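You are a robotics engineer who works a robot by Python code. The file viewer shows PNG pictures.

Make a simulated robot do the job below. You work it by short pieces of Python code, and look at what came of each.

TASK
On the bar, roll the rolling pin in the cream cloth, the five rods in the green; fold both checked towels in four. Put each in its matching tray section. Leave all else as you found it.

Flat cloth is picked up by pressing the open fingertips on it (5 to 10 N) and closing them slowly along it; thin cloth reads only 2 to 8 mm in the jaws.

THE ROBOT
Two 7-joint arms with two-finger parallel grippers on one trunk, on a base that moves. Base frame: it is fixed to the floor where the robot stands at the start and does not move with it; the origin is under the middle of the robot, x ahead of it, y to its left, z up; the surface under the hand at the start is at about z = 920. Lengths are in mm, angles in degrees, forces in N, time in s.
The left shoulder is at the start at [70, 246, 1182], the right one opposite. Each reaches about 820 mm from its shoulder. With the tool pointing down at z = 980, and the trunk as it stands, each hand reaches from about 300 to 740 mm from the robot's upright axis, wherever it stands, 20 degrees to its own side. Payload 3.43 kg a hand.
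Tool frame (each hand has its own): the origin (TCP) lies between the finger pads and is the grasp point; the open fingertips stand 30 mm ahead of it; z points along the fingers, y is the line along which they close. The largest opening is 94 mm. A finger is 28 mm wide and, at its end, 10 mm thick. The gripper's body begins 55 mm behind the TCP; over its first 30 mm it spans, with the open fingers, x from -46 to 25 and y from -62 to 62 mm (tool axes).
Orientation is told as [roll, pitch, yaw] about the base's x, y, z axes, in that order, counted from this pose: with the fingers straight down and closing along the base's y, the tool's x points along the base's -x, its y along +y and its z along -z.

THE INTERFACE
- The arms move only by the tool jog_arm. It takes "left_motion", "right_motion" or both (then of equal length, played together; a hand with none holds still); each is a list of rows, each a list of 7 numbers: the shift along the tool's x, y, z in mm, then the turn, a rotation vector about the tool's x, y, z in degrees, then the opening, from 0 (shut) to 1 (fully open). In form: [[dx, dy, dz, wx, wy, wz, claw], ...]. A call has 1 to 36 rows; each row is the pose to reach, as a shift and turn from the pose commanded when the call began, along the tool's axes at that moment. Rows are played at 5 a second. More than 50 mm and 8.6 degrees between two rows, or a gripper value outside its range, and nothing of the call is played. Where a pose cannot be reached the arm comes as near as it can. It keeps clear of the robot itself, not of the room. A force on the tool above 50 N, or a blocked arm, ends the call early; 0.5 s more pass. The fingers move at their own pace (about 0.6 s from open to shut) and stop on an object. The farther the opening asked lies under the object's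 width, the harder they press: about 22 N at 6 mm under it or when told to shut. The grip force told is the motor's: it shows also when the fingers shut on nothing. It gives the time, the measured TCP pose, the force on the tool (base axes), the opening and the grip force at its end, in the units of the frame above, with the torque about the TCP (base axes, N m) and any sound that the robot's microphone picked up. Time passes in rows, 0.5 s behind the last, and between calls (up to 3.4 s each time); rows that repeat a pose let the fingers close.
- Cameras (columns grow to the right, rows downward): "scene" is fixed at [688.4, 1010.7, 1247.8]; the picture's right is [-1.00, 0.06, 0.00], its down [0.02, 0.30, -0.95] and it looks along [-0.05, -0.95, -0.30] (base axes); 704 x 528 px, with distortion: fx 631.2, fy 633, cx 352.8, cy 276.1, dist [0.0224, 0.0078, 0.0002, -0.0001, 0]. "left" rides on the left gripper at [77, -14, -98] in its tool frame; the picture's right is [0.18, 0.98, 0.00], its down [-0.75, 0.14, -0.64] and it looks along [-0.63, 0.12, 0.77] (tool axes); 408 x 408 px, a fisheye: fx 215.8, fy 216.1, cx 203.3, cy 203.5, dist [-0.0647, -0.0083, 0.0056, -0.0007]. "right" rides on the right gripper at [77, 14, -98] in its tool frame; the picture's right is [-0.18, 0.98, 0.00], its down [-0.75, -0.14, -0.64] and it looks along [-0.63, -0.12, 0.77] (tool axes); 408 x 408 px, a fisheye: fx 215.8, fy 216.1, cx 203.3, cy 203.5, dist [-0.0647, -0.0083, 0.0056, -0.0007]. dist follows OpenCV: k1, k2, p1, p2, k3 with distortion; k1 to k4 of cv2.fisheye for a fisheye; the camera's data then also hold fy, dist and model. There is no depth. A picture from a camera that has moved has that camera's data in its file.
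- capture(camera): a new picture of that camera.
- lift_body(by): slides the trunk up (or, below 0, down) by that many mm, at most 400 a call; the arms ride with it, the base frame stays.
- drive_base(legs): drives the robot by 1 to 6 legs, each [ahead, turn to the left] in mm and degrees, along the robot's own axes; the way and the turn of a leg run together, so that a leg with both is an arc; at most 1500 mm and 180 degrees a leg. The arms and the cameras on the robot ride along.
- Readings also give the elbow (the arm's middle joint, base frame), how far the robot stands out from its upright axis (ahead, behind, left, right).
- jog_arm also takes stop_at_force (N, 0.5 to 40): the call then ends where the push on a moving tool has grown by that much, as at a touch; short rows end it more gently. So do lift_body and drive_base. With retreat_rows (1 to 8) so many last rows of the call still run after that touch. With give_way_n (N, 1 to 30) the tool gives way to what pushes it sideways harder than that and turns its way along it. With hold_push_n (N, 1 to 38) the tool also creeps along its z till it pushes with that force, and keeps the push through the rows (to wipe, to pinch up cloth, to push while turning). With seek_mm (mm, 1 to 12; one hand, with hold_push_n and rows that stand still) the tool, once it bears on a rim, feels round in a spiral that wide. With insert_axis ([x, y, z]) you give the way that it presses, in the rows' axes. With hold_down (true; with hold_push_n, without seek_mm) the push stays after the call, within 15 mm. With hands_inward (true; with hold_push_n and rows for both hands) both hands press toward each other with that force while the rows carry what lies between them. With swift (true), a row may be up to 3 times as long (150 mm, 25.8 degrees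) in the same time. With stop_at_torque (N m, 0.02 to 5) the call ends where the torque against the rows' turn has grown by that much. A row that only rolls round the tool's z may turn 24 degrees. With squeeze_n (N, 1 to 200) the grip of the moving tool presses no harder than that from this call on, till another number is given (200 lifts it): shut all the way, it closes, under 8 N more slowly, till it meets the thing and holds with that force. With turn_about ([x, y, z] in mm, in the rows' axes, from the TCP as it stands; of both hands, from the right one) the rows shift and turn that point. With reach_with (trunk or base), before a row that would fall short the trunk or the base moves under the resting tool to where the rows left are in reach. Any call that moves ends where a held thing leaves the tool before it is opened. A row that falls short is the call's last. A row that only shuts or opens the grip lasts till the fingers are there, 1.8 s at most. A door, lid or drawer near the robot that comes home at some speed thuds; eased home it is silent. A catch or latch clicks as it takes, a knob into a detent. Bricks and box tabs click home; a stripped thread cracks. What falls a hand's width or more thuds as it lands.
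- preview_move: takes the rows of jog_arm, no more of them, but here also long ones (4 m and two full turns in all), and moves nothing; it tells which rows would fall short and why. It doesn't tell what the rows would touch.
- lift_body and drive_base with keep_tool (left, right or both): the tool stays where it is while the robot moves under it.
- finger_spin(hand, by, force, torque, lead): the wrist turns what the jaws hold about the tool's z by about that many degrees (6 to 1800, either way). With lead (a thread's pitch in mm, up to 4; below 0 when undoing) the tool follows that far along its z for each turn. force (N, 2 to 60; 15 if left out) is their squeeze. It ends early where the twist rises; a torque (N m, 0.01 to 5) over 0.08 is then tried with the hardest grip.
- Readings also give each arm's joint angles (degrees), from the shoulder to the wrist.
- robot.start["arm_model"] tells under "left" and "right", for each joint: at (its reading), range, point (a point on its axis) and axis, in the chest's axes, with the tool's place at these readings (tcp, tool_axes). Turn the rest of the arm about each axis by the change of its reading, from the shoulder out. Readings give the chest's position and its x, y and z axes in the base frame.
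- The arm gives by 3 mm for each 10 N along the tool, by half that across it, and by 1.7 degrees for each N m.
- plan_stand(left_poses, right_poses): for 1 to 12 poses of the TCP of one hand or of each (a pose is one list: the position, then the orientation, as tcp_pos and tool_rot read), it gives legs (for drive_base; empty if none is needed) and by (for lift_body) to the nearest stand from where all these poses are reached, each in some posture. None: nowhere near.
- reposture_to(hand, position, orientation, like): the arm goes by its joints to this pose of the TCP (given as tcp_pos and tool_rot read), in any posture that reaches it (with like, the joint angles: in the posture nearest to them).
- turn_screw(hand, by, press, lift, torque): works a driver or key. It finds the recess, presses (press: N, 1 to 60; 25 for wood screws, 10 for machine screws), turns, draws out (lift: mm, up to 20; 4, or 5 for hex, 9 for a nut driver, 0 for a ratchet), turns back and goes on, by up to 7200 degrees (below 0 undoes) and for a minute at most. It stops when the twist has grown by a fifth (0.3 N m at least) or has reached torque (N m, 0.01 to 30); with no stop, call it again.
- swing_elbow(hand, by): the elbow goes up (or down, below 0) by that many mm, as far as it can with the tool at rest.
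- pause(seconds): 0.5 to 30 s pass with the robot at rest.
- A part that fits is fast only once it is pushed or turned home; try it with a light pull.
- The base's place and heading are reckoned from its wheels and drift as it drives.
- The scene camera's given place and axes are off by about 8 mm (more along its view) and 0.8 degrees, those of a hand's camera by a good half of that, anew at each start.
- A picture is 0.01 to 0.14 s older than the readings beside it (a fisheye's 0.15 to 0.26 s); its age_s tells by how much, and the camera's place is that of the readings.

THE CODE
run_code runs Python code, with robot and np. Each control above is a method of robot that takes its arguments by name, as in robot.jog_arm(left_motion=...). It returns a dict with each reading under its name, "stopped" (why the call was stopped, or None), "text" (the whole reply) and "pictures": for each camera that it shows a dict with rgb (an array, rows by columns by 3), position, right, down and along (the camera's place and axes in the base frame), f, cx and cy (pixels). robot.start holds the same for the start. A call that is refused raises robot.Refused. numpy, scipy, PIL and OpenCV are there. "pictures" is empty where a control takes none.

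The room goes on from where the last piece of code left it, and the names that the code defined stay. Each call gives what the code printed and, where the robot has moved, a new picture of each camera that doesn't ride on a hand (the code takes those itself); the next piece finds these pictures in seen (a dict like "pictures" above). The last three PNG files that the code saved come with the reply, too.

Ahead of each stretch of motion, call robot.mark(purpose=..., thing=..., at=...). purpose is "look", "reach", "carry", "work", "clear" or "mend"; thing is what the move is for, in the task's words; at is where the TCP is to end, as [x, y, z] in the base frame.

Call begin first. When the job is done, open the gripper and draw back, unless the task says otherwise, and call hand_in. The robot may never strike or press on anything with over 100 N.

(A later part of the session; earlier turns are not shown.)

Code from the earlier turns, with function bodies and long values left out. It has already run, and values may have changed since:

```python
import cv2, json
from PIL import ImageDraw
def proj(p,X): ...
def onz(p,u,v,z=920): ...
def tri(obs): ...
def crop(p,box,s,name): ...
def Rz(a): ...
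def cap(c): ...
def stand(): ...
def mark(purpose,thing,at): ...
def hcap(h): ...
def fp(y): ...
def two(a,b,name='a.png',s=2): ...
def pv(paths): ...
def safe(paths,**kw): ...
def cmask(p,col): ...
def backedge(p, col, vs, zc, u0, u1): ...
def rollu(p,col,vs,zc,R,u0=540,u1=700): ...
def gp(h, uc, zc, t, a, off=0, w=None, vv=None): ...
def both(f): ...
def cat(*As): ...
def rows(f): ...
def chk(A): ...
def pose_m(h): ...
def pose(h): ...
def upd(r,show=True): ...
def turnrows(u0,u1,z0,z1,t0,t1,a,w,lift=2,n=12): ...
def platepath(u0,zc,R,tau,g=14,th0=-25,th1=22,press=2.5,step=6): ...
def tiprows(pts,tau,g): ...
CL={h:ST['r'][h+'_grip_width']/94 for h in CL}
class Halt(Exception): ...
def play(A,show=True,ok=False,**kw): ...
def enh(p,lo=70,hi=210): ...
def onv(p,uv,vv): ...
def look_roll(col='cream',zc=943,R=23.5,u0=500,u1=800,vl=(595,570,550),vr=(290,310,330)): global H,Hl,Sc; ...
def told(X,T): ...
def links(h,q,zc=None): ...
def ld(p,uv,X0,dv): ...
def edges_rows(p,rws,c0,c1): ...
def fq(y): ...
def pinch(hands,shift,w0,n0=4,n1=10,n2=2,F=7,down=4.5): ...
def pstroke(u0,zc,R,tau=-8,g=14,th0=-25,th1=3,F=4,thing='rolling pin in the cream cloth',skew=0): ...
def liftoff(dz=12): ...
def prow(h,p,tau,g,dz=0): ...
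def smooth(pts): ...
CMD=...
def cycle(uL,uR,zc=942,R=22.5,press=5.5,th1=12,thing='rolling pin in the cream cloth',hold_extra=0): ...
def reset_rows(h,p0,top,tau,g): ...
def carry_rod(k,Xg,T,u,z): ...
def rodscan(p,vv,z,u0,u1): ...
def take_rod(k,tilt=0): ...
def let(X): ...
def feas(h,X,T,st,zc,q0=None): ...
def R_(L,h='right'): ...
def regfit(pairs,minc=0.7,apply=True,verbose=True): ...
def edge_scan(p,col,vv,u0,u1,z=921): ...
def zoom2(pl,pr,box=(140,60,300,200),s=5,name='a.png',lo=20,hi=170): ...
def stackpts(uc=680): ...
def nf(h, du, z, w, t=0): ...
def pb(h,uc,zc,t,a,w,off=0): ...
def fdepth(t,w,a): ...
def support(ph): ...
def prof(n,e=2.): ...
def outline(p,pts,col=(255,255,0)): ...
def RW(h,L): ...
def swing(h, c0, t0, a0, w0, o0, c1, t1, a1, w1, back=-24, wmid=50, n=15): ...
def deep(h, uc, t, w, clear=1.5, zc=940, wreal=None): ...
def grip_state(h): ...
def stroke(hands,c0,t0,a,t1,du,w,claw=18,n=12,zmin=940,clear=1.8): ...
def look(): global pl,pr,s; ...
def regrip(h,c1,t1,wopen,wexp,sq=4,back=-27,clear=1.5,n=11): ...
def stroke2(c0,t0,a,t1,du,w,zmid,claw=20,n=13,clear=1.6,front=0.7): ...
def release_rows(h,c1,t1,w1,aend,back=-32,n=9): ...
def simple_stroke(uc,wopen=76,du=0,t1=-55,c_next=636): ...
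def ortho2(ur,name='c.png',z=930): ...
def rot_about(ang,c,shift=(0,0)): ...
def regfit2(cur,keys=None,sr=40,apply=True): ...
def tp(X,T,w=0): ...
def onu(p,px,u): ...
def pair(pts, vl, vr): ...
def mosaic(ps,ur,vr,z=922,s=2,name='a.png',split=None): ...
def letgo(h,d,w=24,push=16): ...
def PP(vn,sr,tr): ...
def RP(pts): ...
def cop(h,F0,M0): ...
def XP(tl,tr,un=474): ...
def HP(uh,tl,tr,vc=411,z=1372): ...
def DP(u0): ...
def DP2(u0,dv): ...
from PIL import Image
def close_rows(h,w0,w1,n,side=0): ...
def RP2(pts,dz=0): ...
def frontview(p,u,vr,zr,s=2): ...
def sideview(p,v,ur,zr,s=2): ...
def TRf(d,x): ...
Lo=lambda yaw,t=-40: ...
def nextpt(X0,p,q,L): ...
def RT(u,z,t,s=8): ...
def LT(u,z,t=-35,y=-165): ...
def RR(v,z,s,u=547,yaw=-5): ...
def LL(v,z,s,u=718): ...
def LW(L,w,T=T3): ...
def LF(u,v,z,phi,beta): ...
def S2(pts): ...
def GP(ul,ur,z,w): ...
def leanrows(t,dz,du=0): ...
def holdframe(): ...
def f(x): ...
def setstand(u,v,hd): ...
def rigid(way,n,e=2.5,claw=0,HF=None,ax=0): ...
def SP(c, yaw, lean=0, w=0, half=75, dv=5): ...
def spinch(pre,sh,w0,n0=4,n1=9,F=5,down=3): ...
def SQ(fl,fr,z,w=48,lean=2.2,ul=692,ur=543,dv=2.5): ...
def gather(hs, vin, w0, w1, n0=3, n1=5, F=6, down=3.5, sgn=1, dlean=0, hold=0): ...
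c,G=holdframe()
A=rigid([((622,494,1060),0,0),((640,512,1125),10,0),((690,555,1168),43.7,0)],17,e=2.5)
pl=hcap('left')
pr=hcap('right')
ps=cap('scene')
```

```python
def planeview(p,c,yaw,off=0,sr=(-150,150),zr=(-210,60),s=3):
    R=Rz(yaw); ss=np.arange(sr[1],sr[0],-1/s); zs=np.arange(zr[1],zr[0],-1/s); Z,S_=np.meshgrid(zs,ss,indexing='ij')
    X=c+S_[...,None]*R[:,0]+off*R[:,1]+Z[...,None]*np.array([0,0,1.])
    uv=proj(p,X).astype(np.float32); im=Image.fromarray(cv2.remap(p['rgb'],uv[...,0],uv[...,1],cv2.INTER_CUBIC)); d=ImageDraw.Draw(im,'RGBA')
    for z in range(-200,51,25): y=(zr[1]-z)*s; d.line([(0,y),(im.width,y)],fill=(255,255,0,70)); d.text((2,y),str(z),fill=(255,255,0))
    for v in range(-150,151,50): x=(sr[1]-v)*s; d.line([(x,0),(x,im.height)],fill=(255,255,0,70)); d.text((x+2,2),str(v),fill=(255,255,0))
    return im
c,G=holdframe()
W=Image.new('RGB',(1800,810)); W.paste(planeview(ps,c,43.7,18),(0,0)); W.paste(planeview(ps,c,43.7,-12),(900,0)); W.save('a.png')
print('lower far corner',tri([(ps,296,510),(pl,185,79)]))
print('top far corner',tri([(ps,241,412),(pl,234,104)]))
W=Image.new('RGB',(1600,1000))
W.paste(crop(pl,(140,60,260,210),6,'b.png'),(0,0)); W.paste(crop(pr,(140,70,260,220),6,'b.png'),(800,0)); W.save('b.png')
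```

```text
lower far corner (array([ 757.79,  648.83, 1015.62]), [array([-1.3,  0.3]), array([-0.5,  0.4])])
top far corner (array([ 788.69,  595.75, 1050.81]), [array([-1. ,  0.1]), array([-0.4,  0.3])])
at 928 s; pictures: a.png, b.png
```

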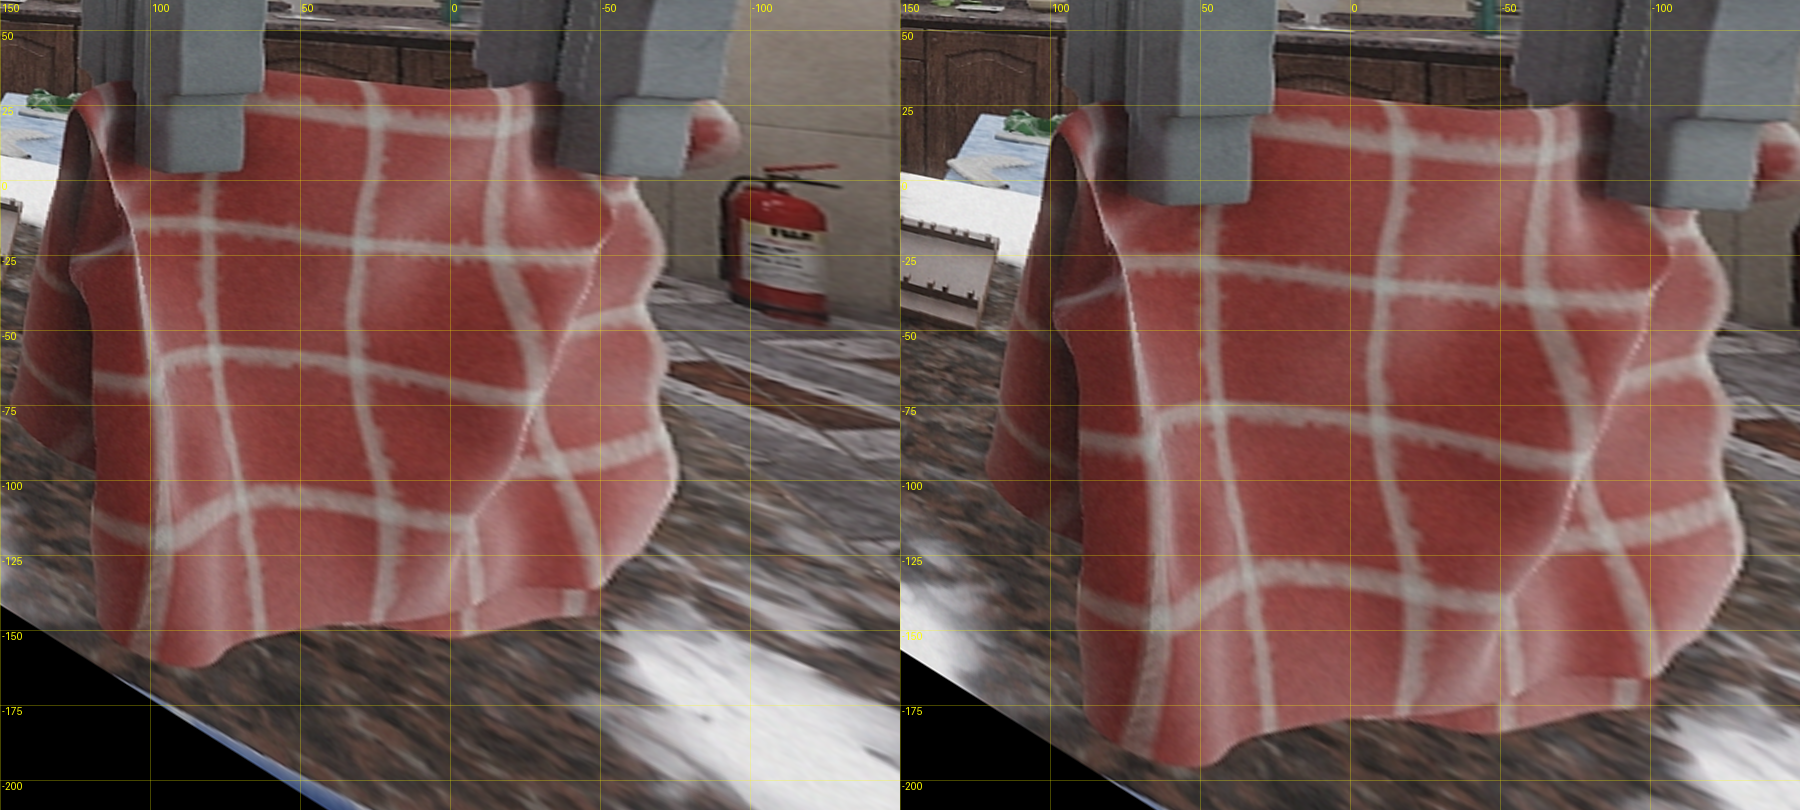

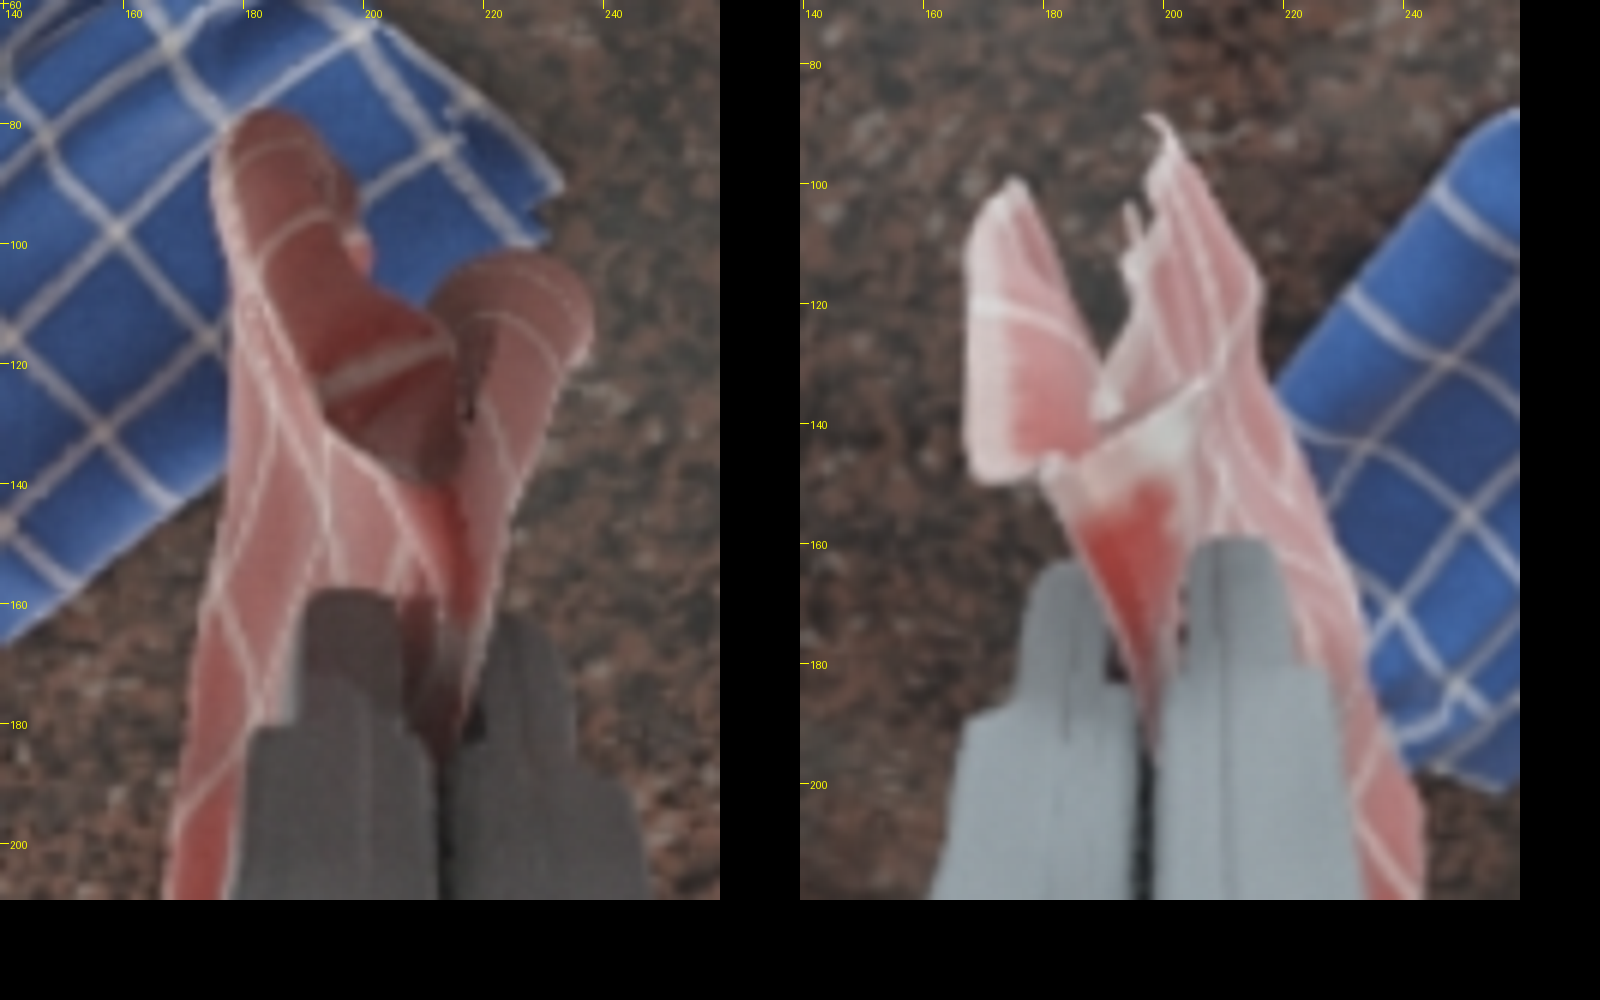

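```python
s1=stand()
mark('carry','red checked towel',(760,1026,1197))
r=robot.drive_base(legs=[[0,47]]); upd(r)
CMD['left']=CMD['right']=None
s2=stand()
if not r['stopped']: rot_about(-(s2[2]-s1[2])*0.03,s2)
print(stand())
pl=hcap('left'); pr=hcap('right'); two(pl,pr,'a.png'); mosaic([pl,pr],(440,940),(740,1360),z=950,s=1.8,name='b.png')
```

```text
t 930.7 stopped: None stand [192.6 866.9   9.5] chest z 1239.2
  left [ 759.  1092.8 1196.9] z [ 0.07 -0.04 -1.  ] y [1.   0.01 0.07] w 6.4 gf 16.2 F [0.0, -0.6, -0.2] q [ 121   22   65   69  -27 -103  -27]
  right [ 758.3  945.  1197.1] z [ 0.06  0.05 -1.  ] y [-1.   -0.01 -0.06] w 6.4 gf 11.9 F [-0.3, -0.1, -0.3] q [ 101   11   99   65  -43 -125   18]
   ['stops so far: 4, the hardest at 62 N']
(np.float64(192.60514262106108), np.float64(866.9242580185813), np.float64(8.141490428223076))
at 931 s; pictures: scene, a.png, b.png
```

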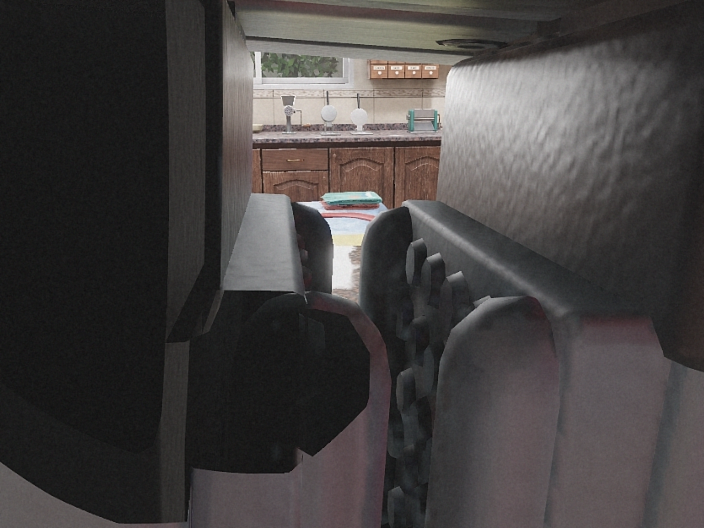

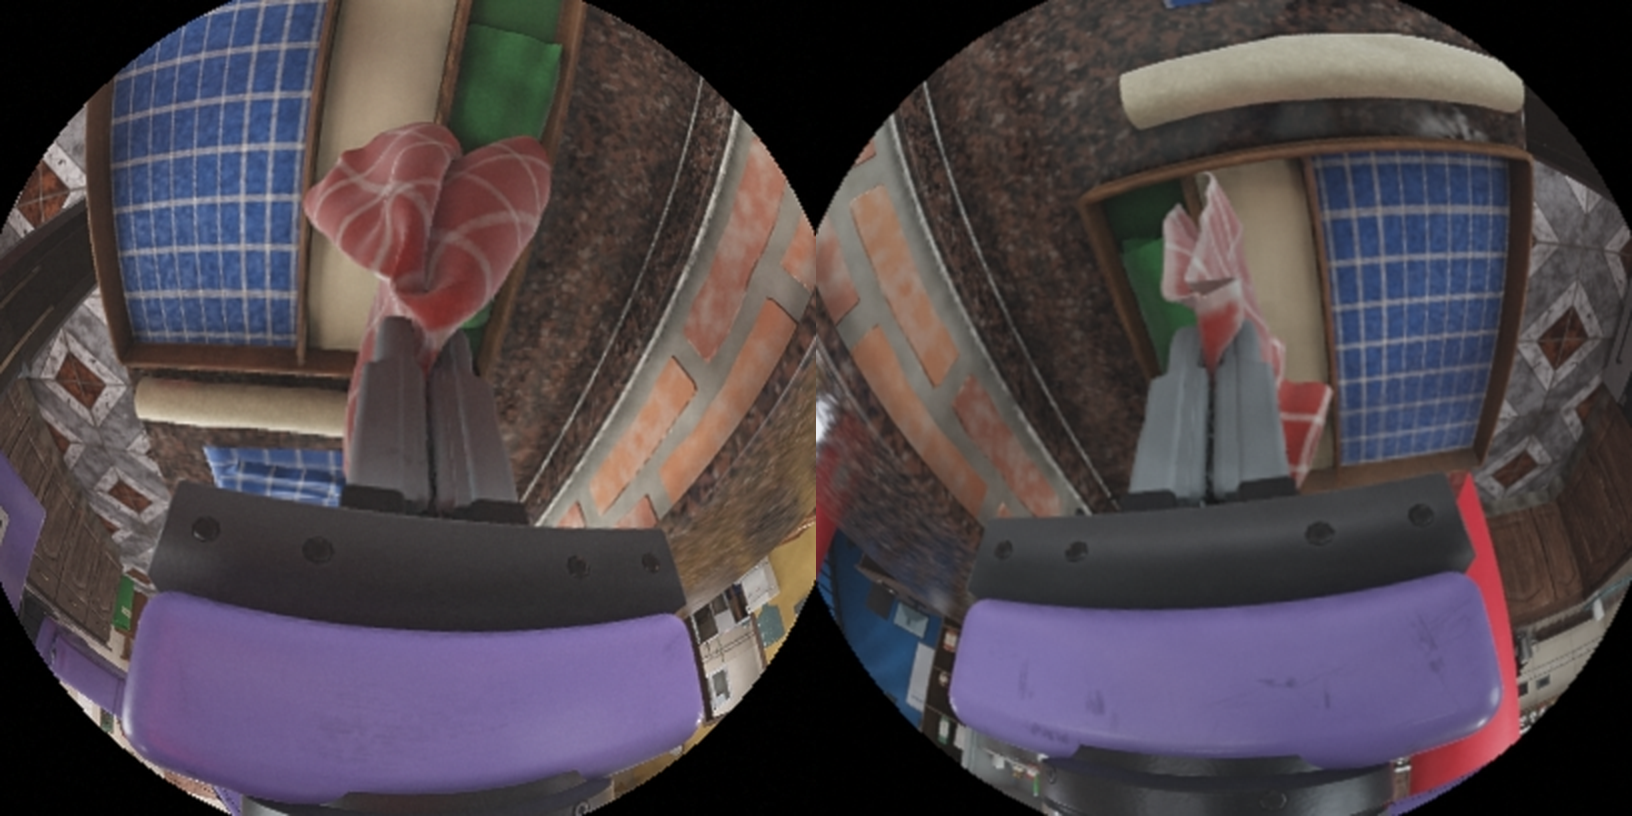

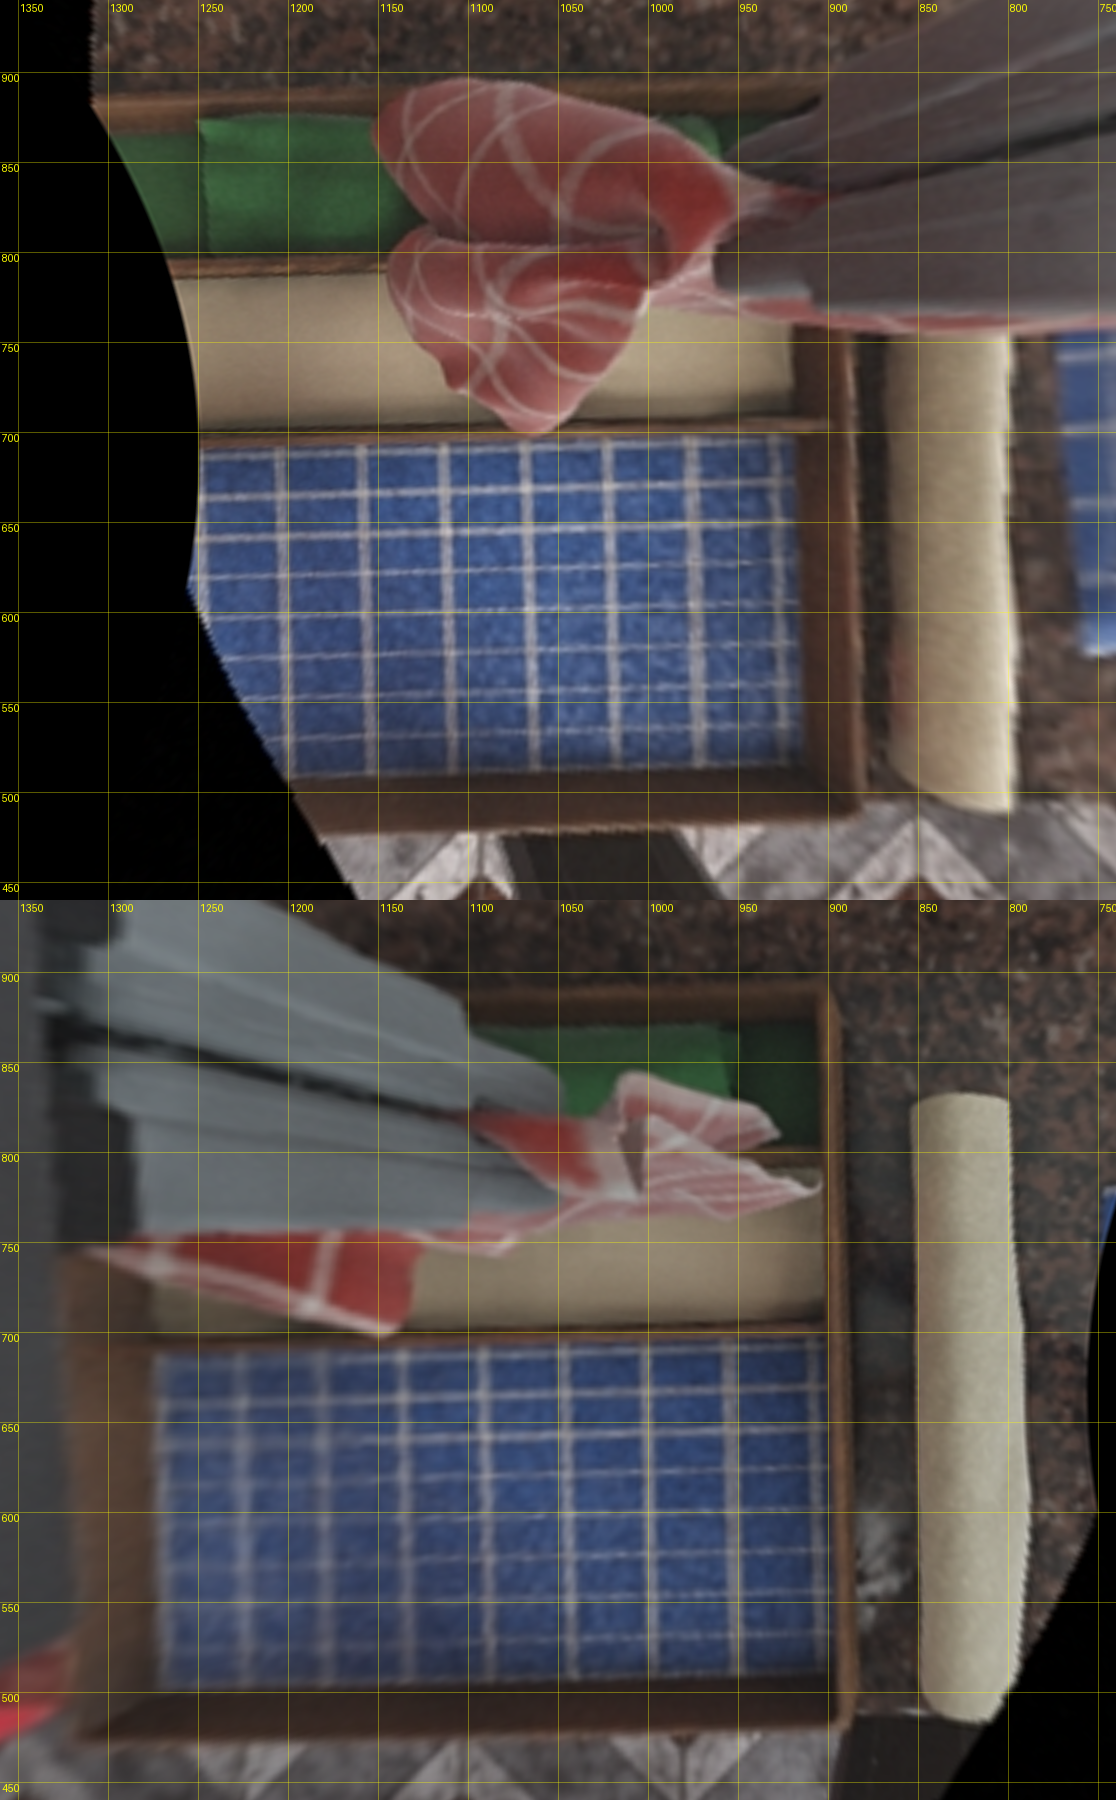

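```python
CMD['left']=CMD['right']=None
c,G=holdframe(); d=(G['left'][0]+30*G['left'][1][:,2])-(G['right'][0]+30*G['right'][1][:,2]); a0=np.degrees(np.arctan2(d[1],d[0])); print(c,a0,np.linalg.norm(d))
dy=91.2-a0
def XH(x,H,v=1036): return (694.5-x,v,929+H)
A=rigid([(XH(-60,195,1024),dy*0.6,0),(XH(-32,152,1034),dy,0),(XH(0,131),dy,0),(XH(40,127),dy,0),(XH(74,129),dy,0)],18,e=2.5,ax=1.2)
mark('carry','red checked towel',A['left'][-1][0])
if chk(A): r=play(A)
pl=hcap('left'); pr=hcap('right'); two(pl,pr,'a.png')
```

```text
[ 764.16 1005.06 1167.09] 88.28555338427294 145.17033482666653
t 934.9 stopped: None stand [192.6 866.9   8.1] chest z 1239.4
  left [ 616.7 1108.9 1087.5] z [ 0.07 -0.04 -1.  ] y [1.   0.03 0.07] w 6.4 gf 16.2 F [-0.6, -0.7, 0.0] q [127  49  56 116 -48 -85 -13]
  right [ 620.5  961.5 1088. ] z [ 0.06  0.05 -1.  ] y [-1.   -0.04 -0.06] w 6.4 gf 12.1 F [0.4, -0.2, -0.3] q [  93   17   93  100  -54 -110   34]
   ['stops so far: 4, the hardest at 62 N']
at 935 s; pictures: scene, a.png
```

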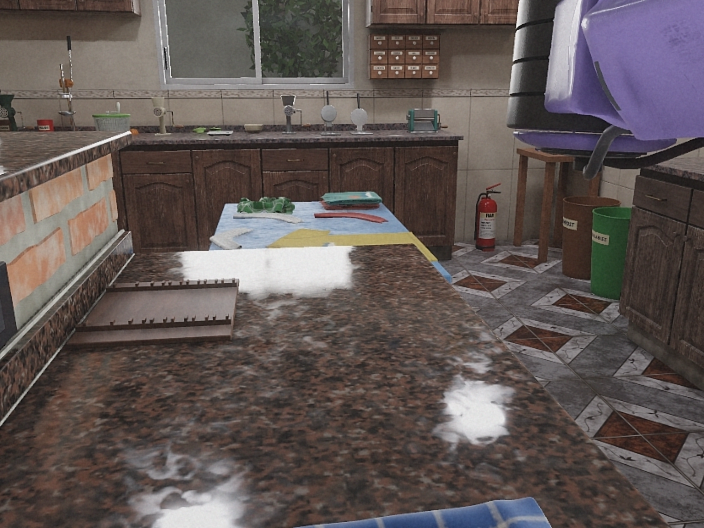

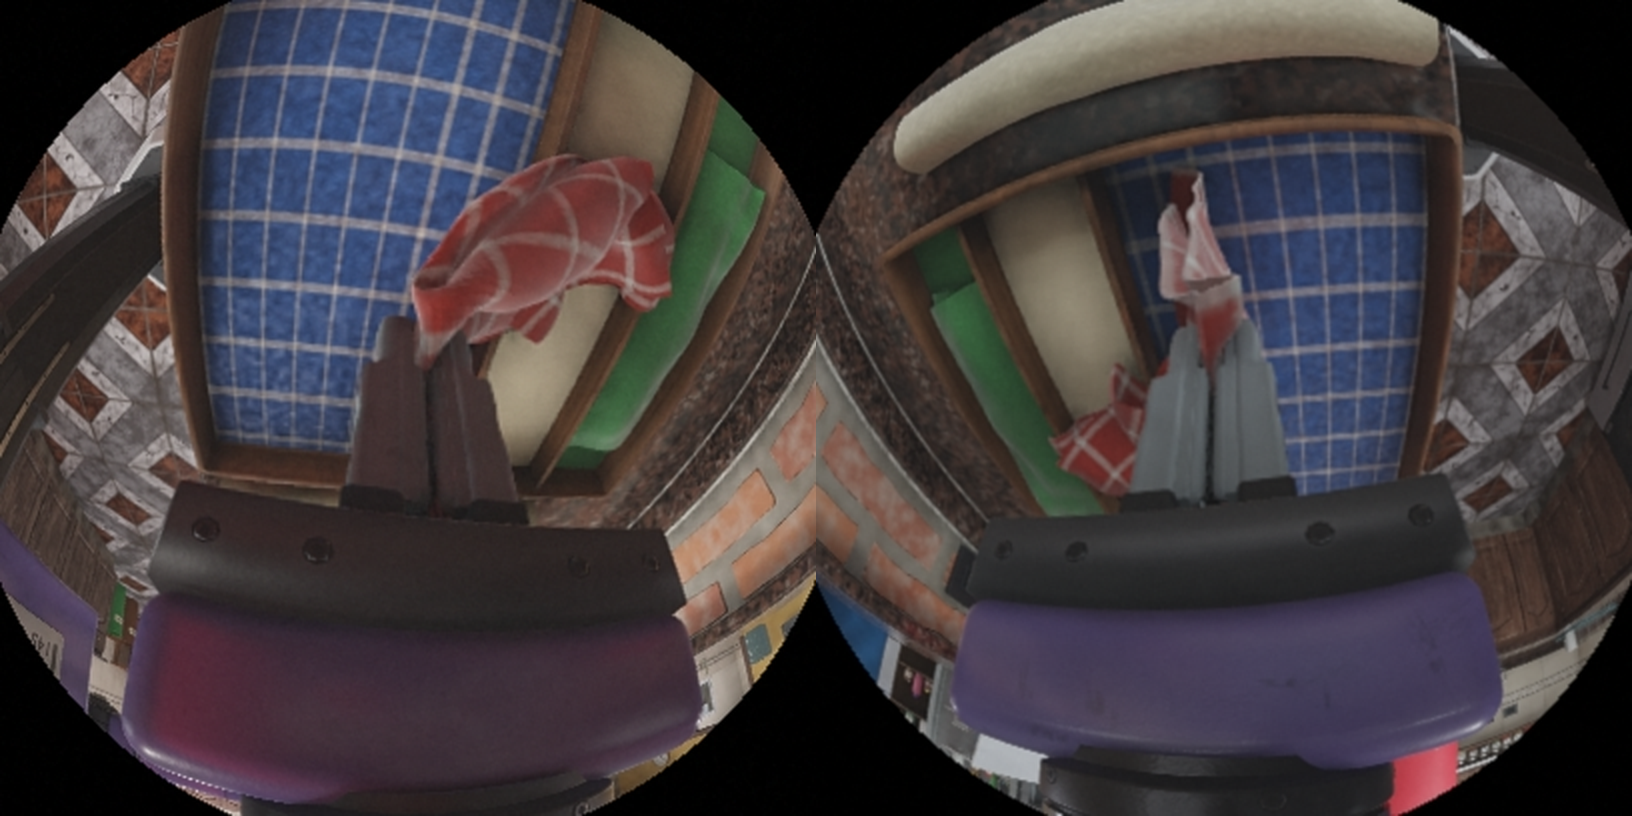

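```python
CMD['left']=CMD['right']=None
A=rigid([(XH(72,139,1033),16,0),(XH(89,116,1032),18,-4),(XH(122,72,1034),13,-10),(XH(160,27,1036),3,-16)],20,e=2.5,ax=1.2)
mark('carry','red checked towel',A['left'][-1][0])
if chk(A): r=play(A)
pl=hcap('left'); pr=hcap('right'); two(pl,pr,'a.png'); mosaic([pl,pr],(460,760),(870,1220),z=935,s=2.6,name='b.png')
```

```text
NOT PLAYED: left hand would fall short: row 18, 19, 20 (row 18: joint 4 at its end (1 is at the shoulder); short by 8.0 mm and 2.0 degrees; the last pose is in reach with the trunk moved by -200.0 mm; with reach_with the robot looks for a place from which the rows are in reach)
at 935 s; pictures: scene, a.png, b.png
```

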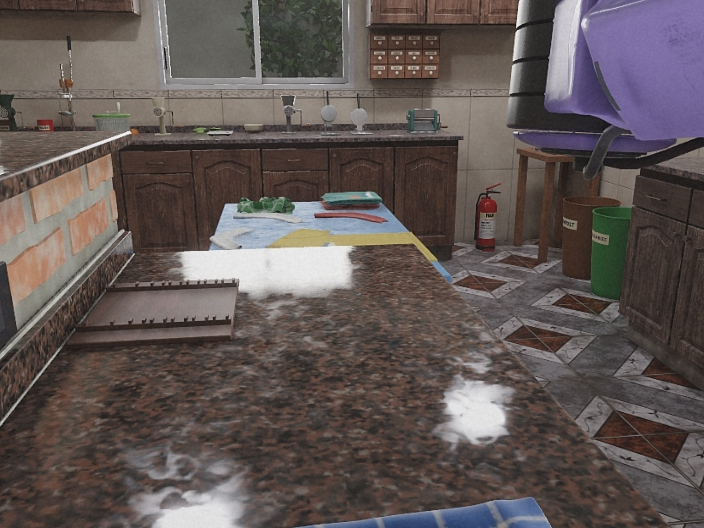

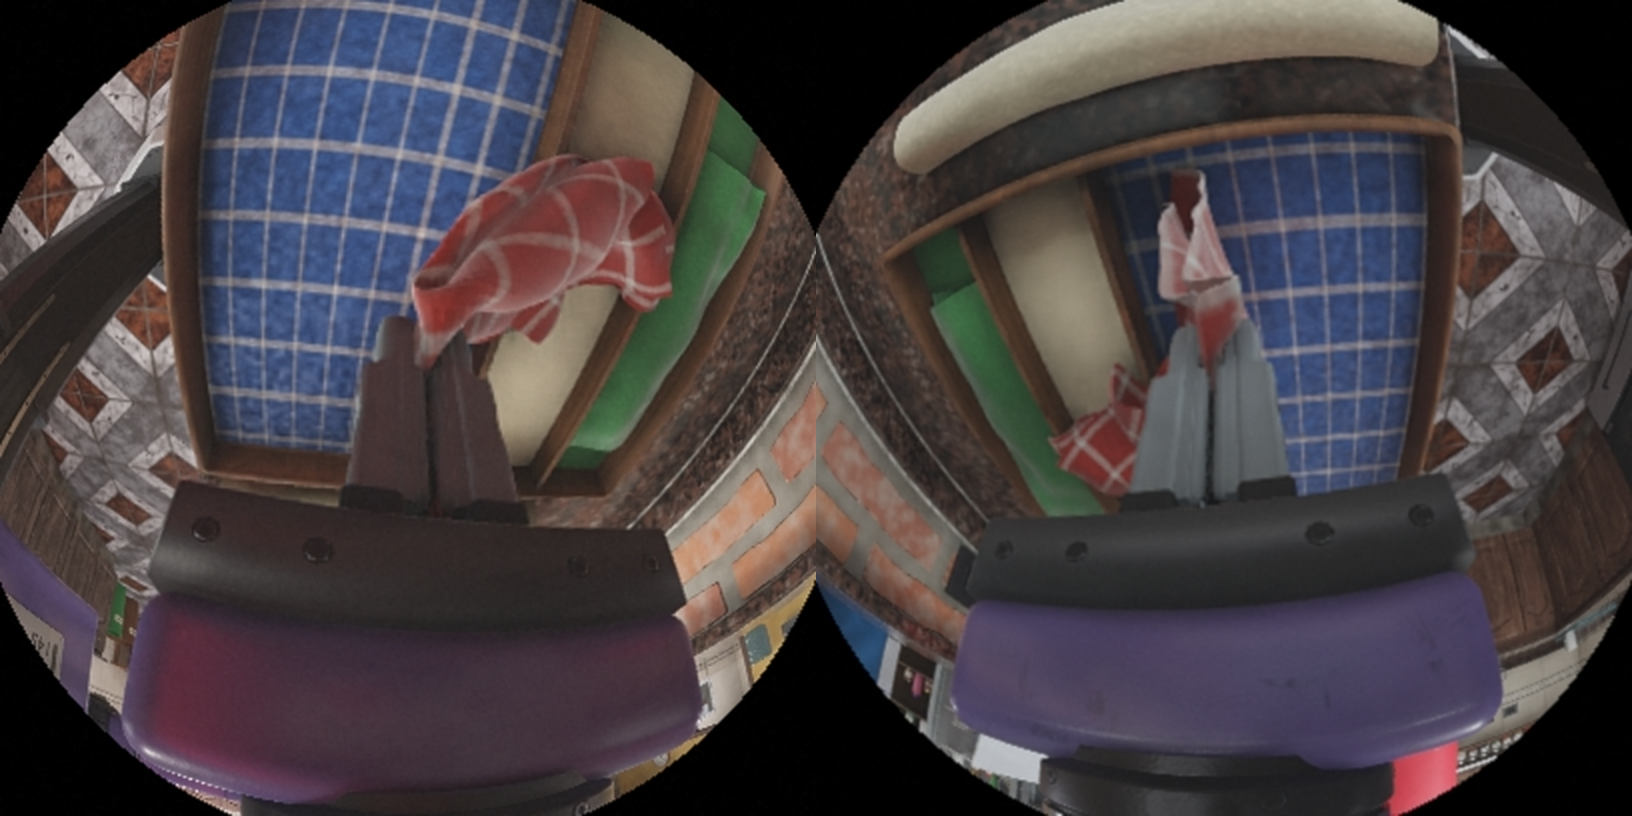

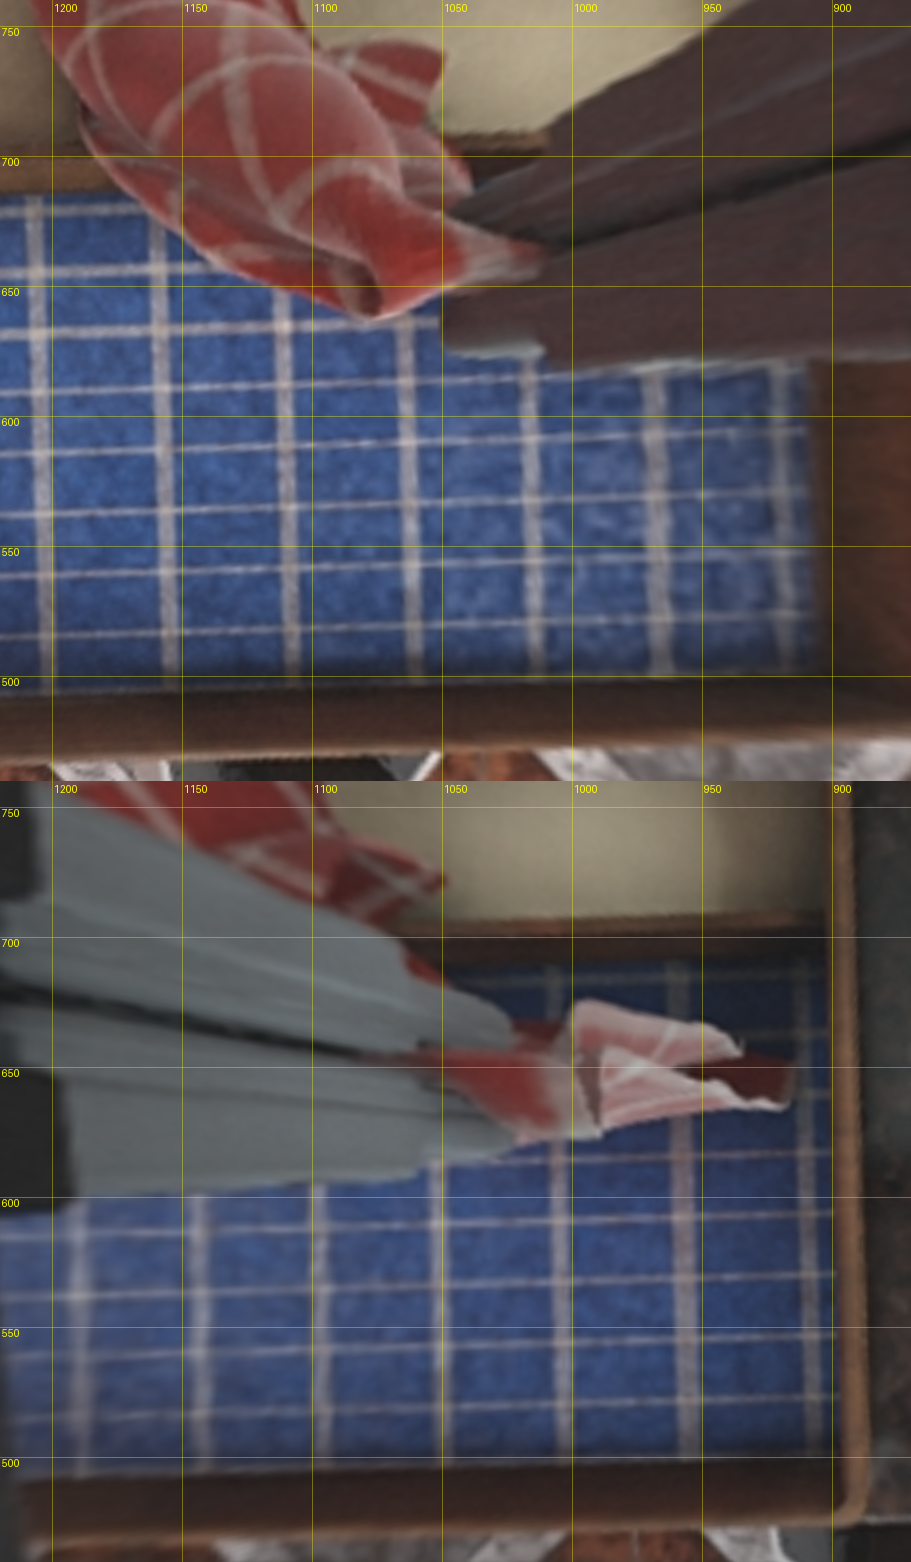

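```python
A=rigid([(XH(78,130,1034),8,0),(XH(94,110,1034),10,-1),(XH(125,72,1035),7,-3),(XH(163,27,1036),1.5,-6)],17,e=2.5,ax=1.2)
mark('carry','red checked towel',A['left'][-1][0])
if chk(A): r=play(A)
pl=hcap('left'); pr=hcap('right'); two(pl,pr,'a.png'); mosaic([pl,pr],(460,760),(870,1220),z=935,s=2.6,name='b.png')
```

```text
t 938.8 stopped: None stand [192.6 866.9   8.1] chest z 1239.4
  left [ 522.7 1109.1  985.3] z [ 0.17 -0.03 -0.98] y [0.98 0.06 0.17] w 6.4 gf 16.1 F [-0.3, -0.2, 0.3] q [122  60  43 140 -83 -72   3]
  right [530.8 962.2 985.4] z [ 0.16  0.05 -0.99] y [-0.98 -0.07 -0.16] w 6.4 gf 11.8 F [0.1, -0.6, 0.3] q [  84   15   83  116  -76 -103   48]
   ['stops so far: 4, the hardest at 62 N']
at 939 s; pictures: scene, a.png, b.png
```

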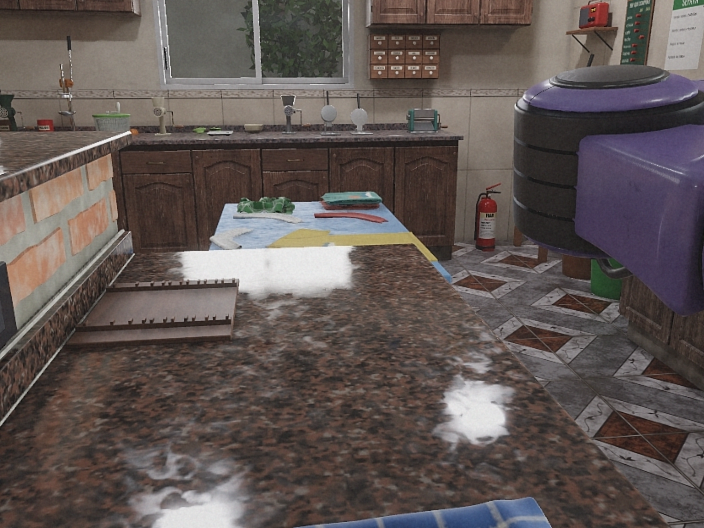

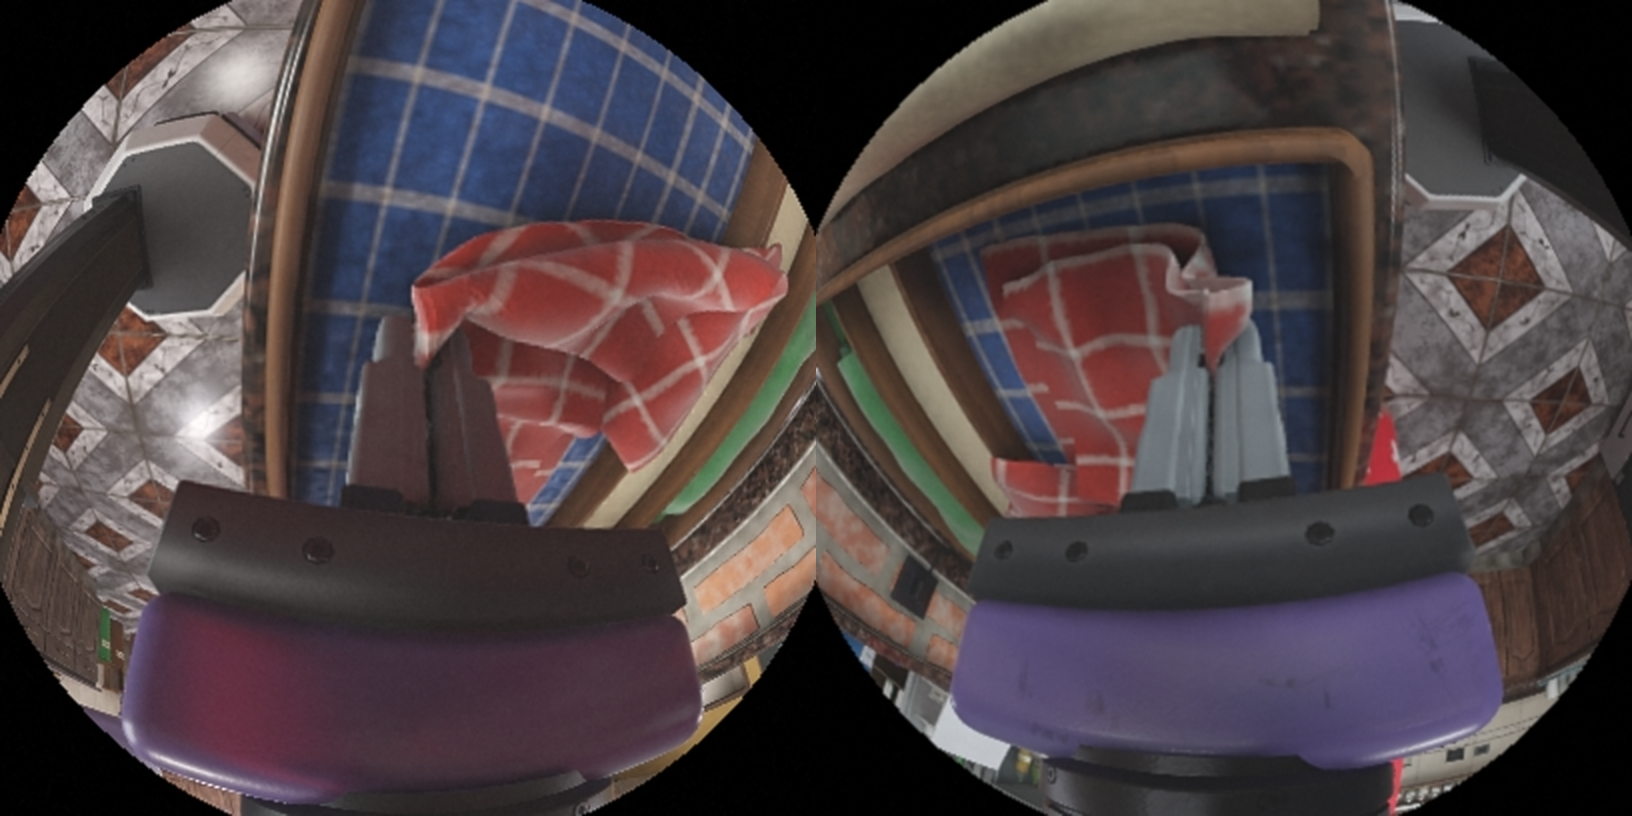

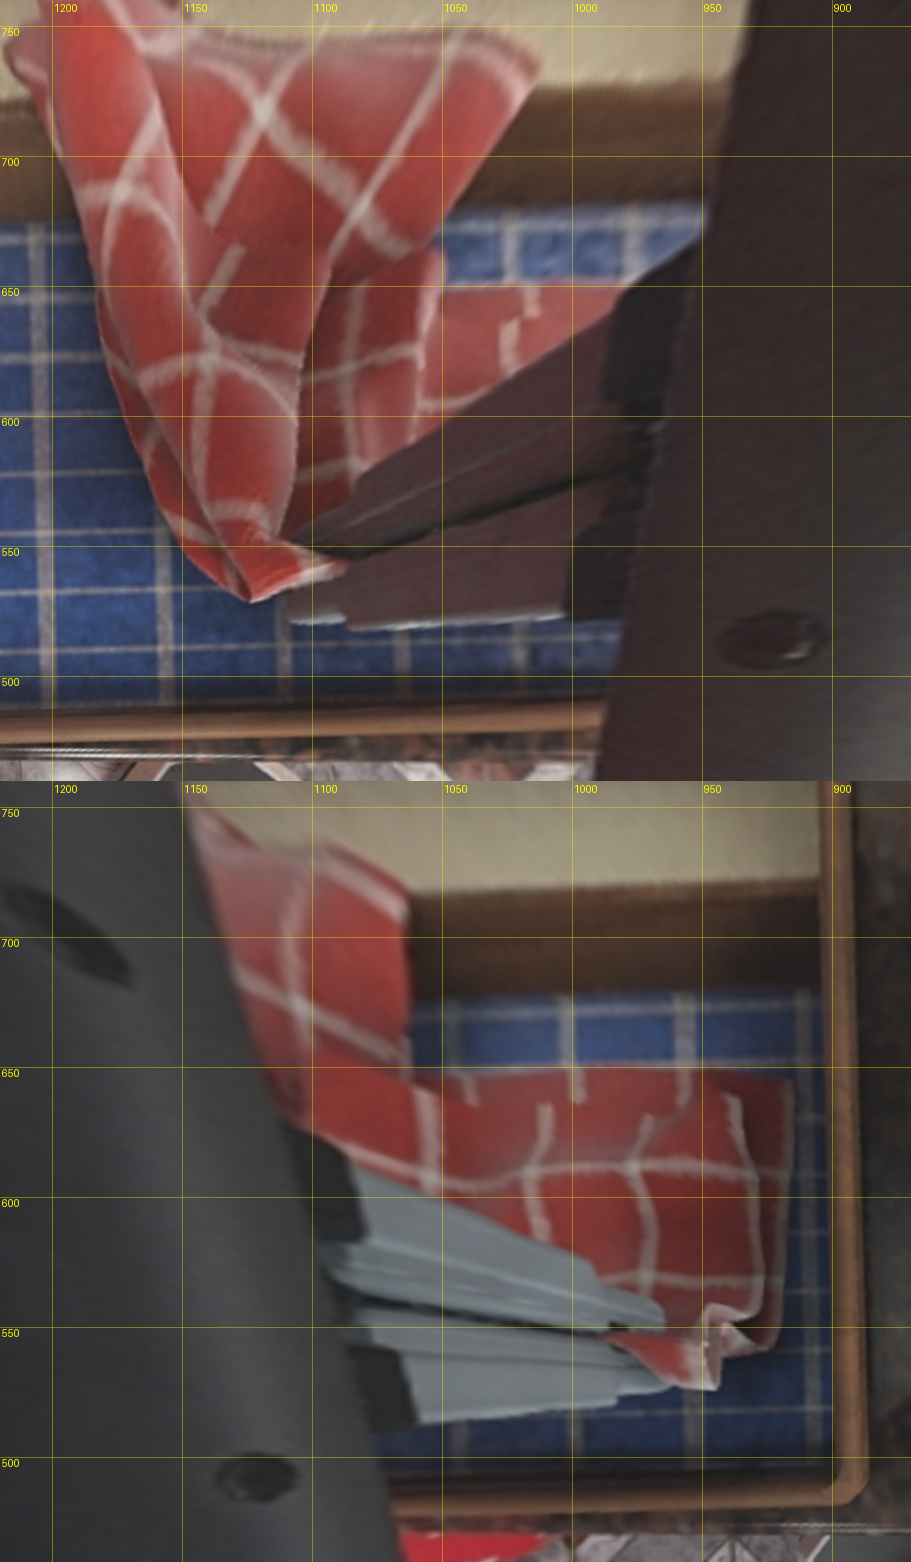

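```python
crop(pl,(190,90,408,280),7,'a.png'); crop(pr,(60,95,240,275),7,'b.png')
print('flap corner',tri([(pl,315,234),(pr,88,230)]))
print('flap root',tri([(pl,302,216),(pr,118,231)]))
print(pl['position'],pr['position'])
for px in ((391,140),(388,123),(340,115),(290,110),(250,118)):
    print(px,[np.round(onz(pl,*px,z)) for z in (935,950,965,980)])
```

```text
flap corner (array([ 692.39, 1042.08,  954.43]), [array([-0.3, -0.2]), array([-0.3,  0.3])])
flap root (array([ 661.29, 1059.49,  939.12]), [array([-1.9, -1.3]), array([-1.7,  1.3])])
[ 484.79 1190.49 1074.22] [ 506.36  873.81 1078.87]
(391, 140) [array([ 767., 1200.,  935.]), array([ 737., 1199.,  950.]), array([ 706., 1198.,  965.]), array([ 676., 1197.,  980.])]
(388, 123) [array([ 737., 1215.,  935.]), array([ 710., 1213.,  950.]), array([ 683., 1210.,  965.]), array([ 655., 1207.,  980.])]
(340, 115) [array([ 642., 1184.,  935.]), array([ 625., 1185.,  950.]), array([ 608., 1185.,  965.]), array([ 591., 1186.,  980.])]
(290, 110) [array([ 586., 1167.,  935.]), array([ 575., 1170.,  950.]), array([ 564., 1172.,  965.]), array([ 553., 1175.,  980.])]
(250, 118) [array([ 555., 1151.,  935.]), array([ 548., 1155.,  950.]), array([ 540., 1159.,  965.]), array([ 533., 1163.,  980.])]
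at 939 s; pictures: a.png, b.png
```

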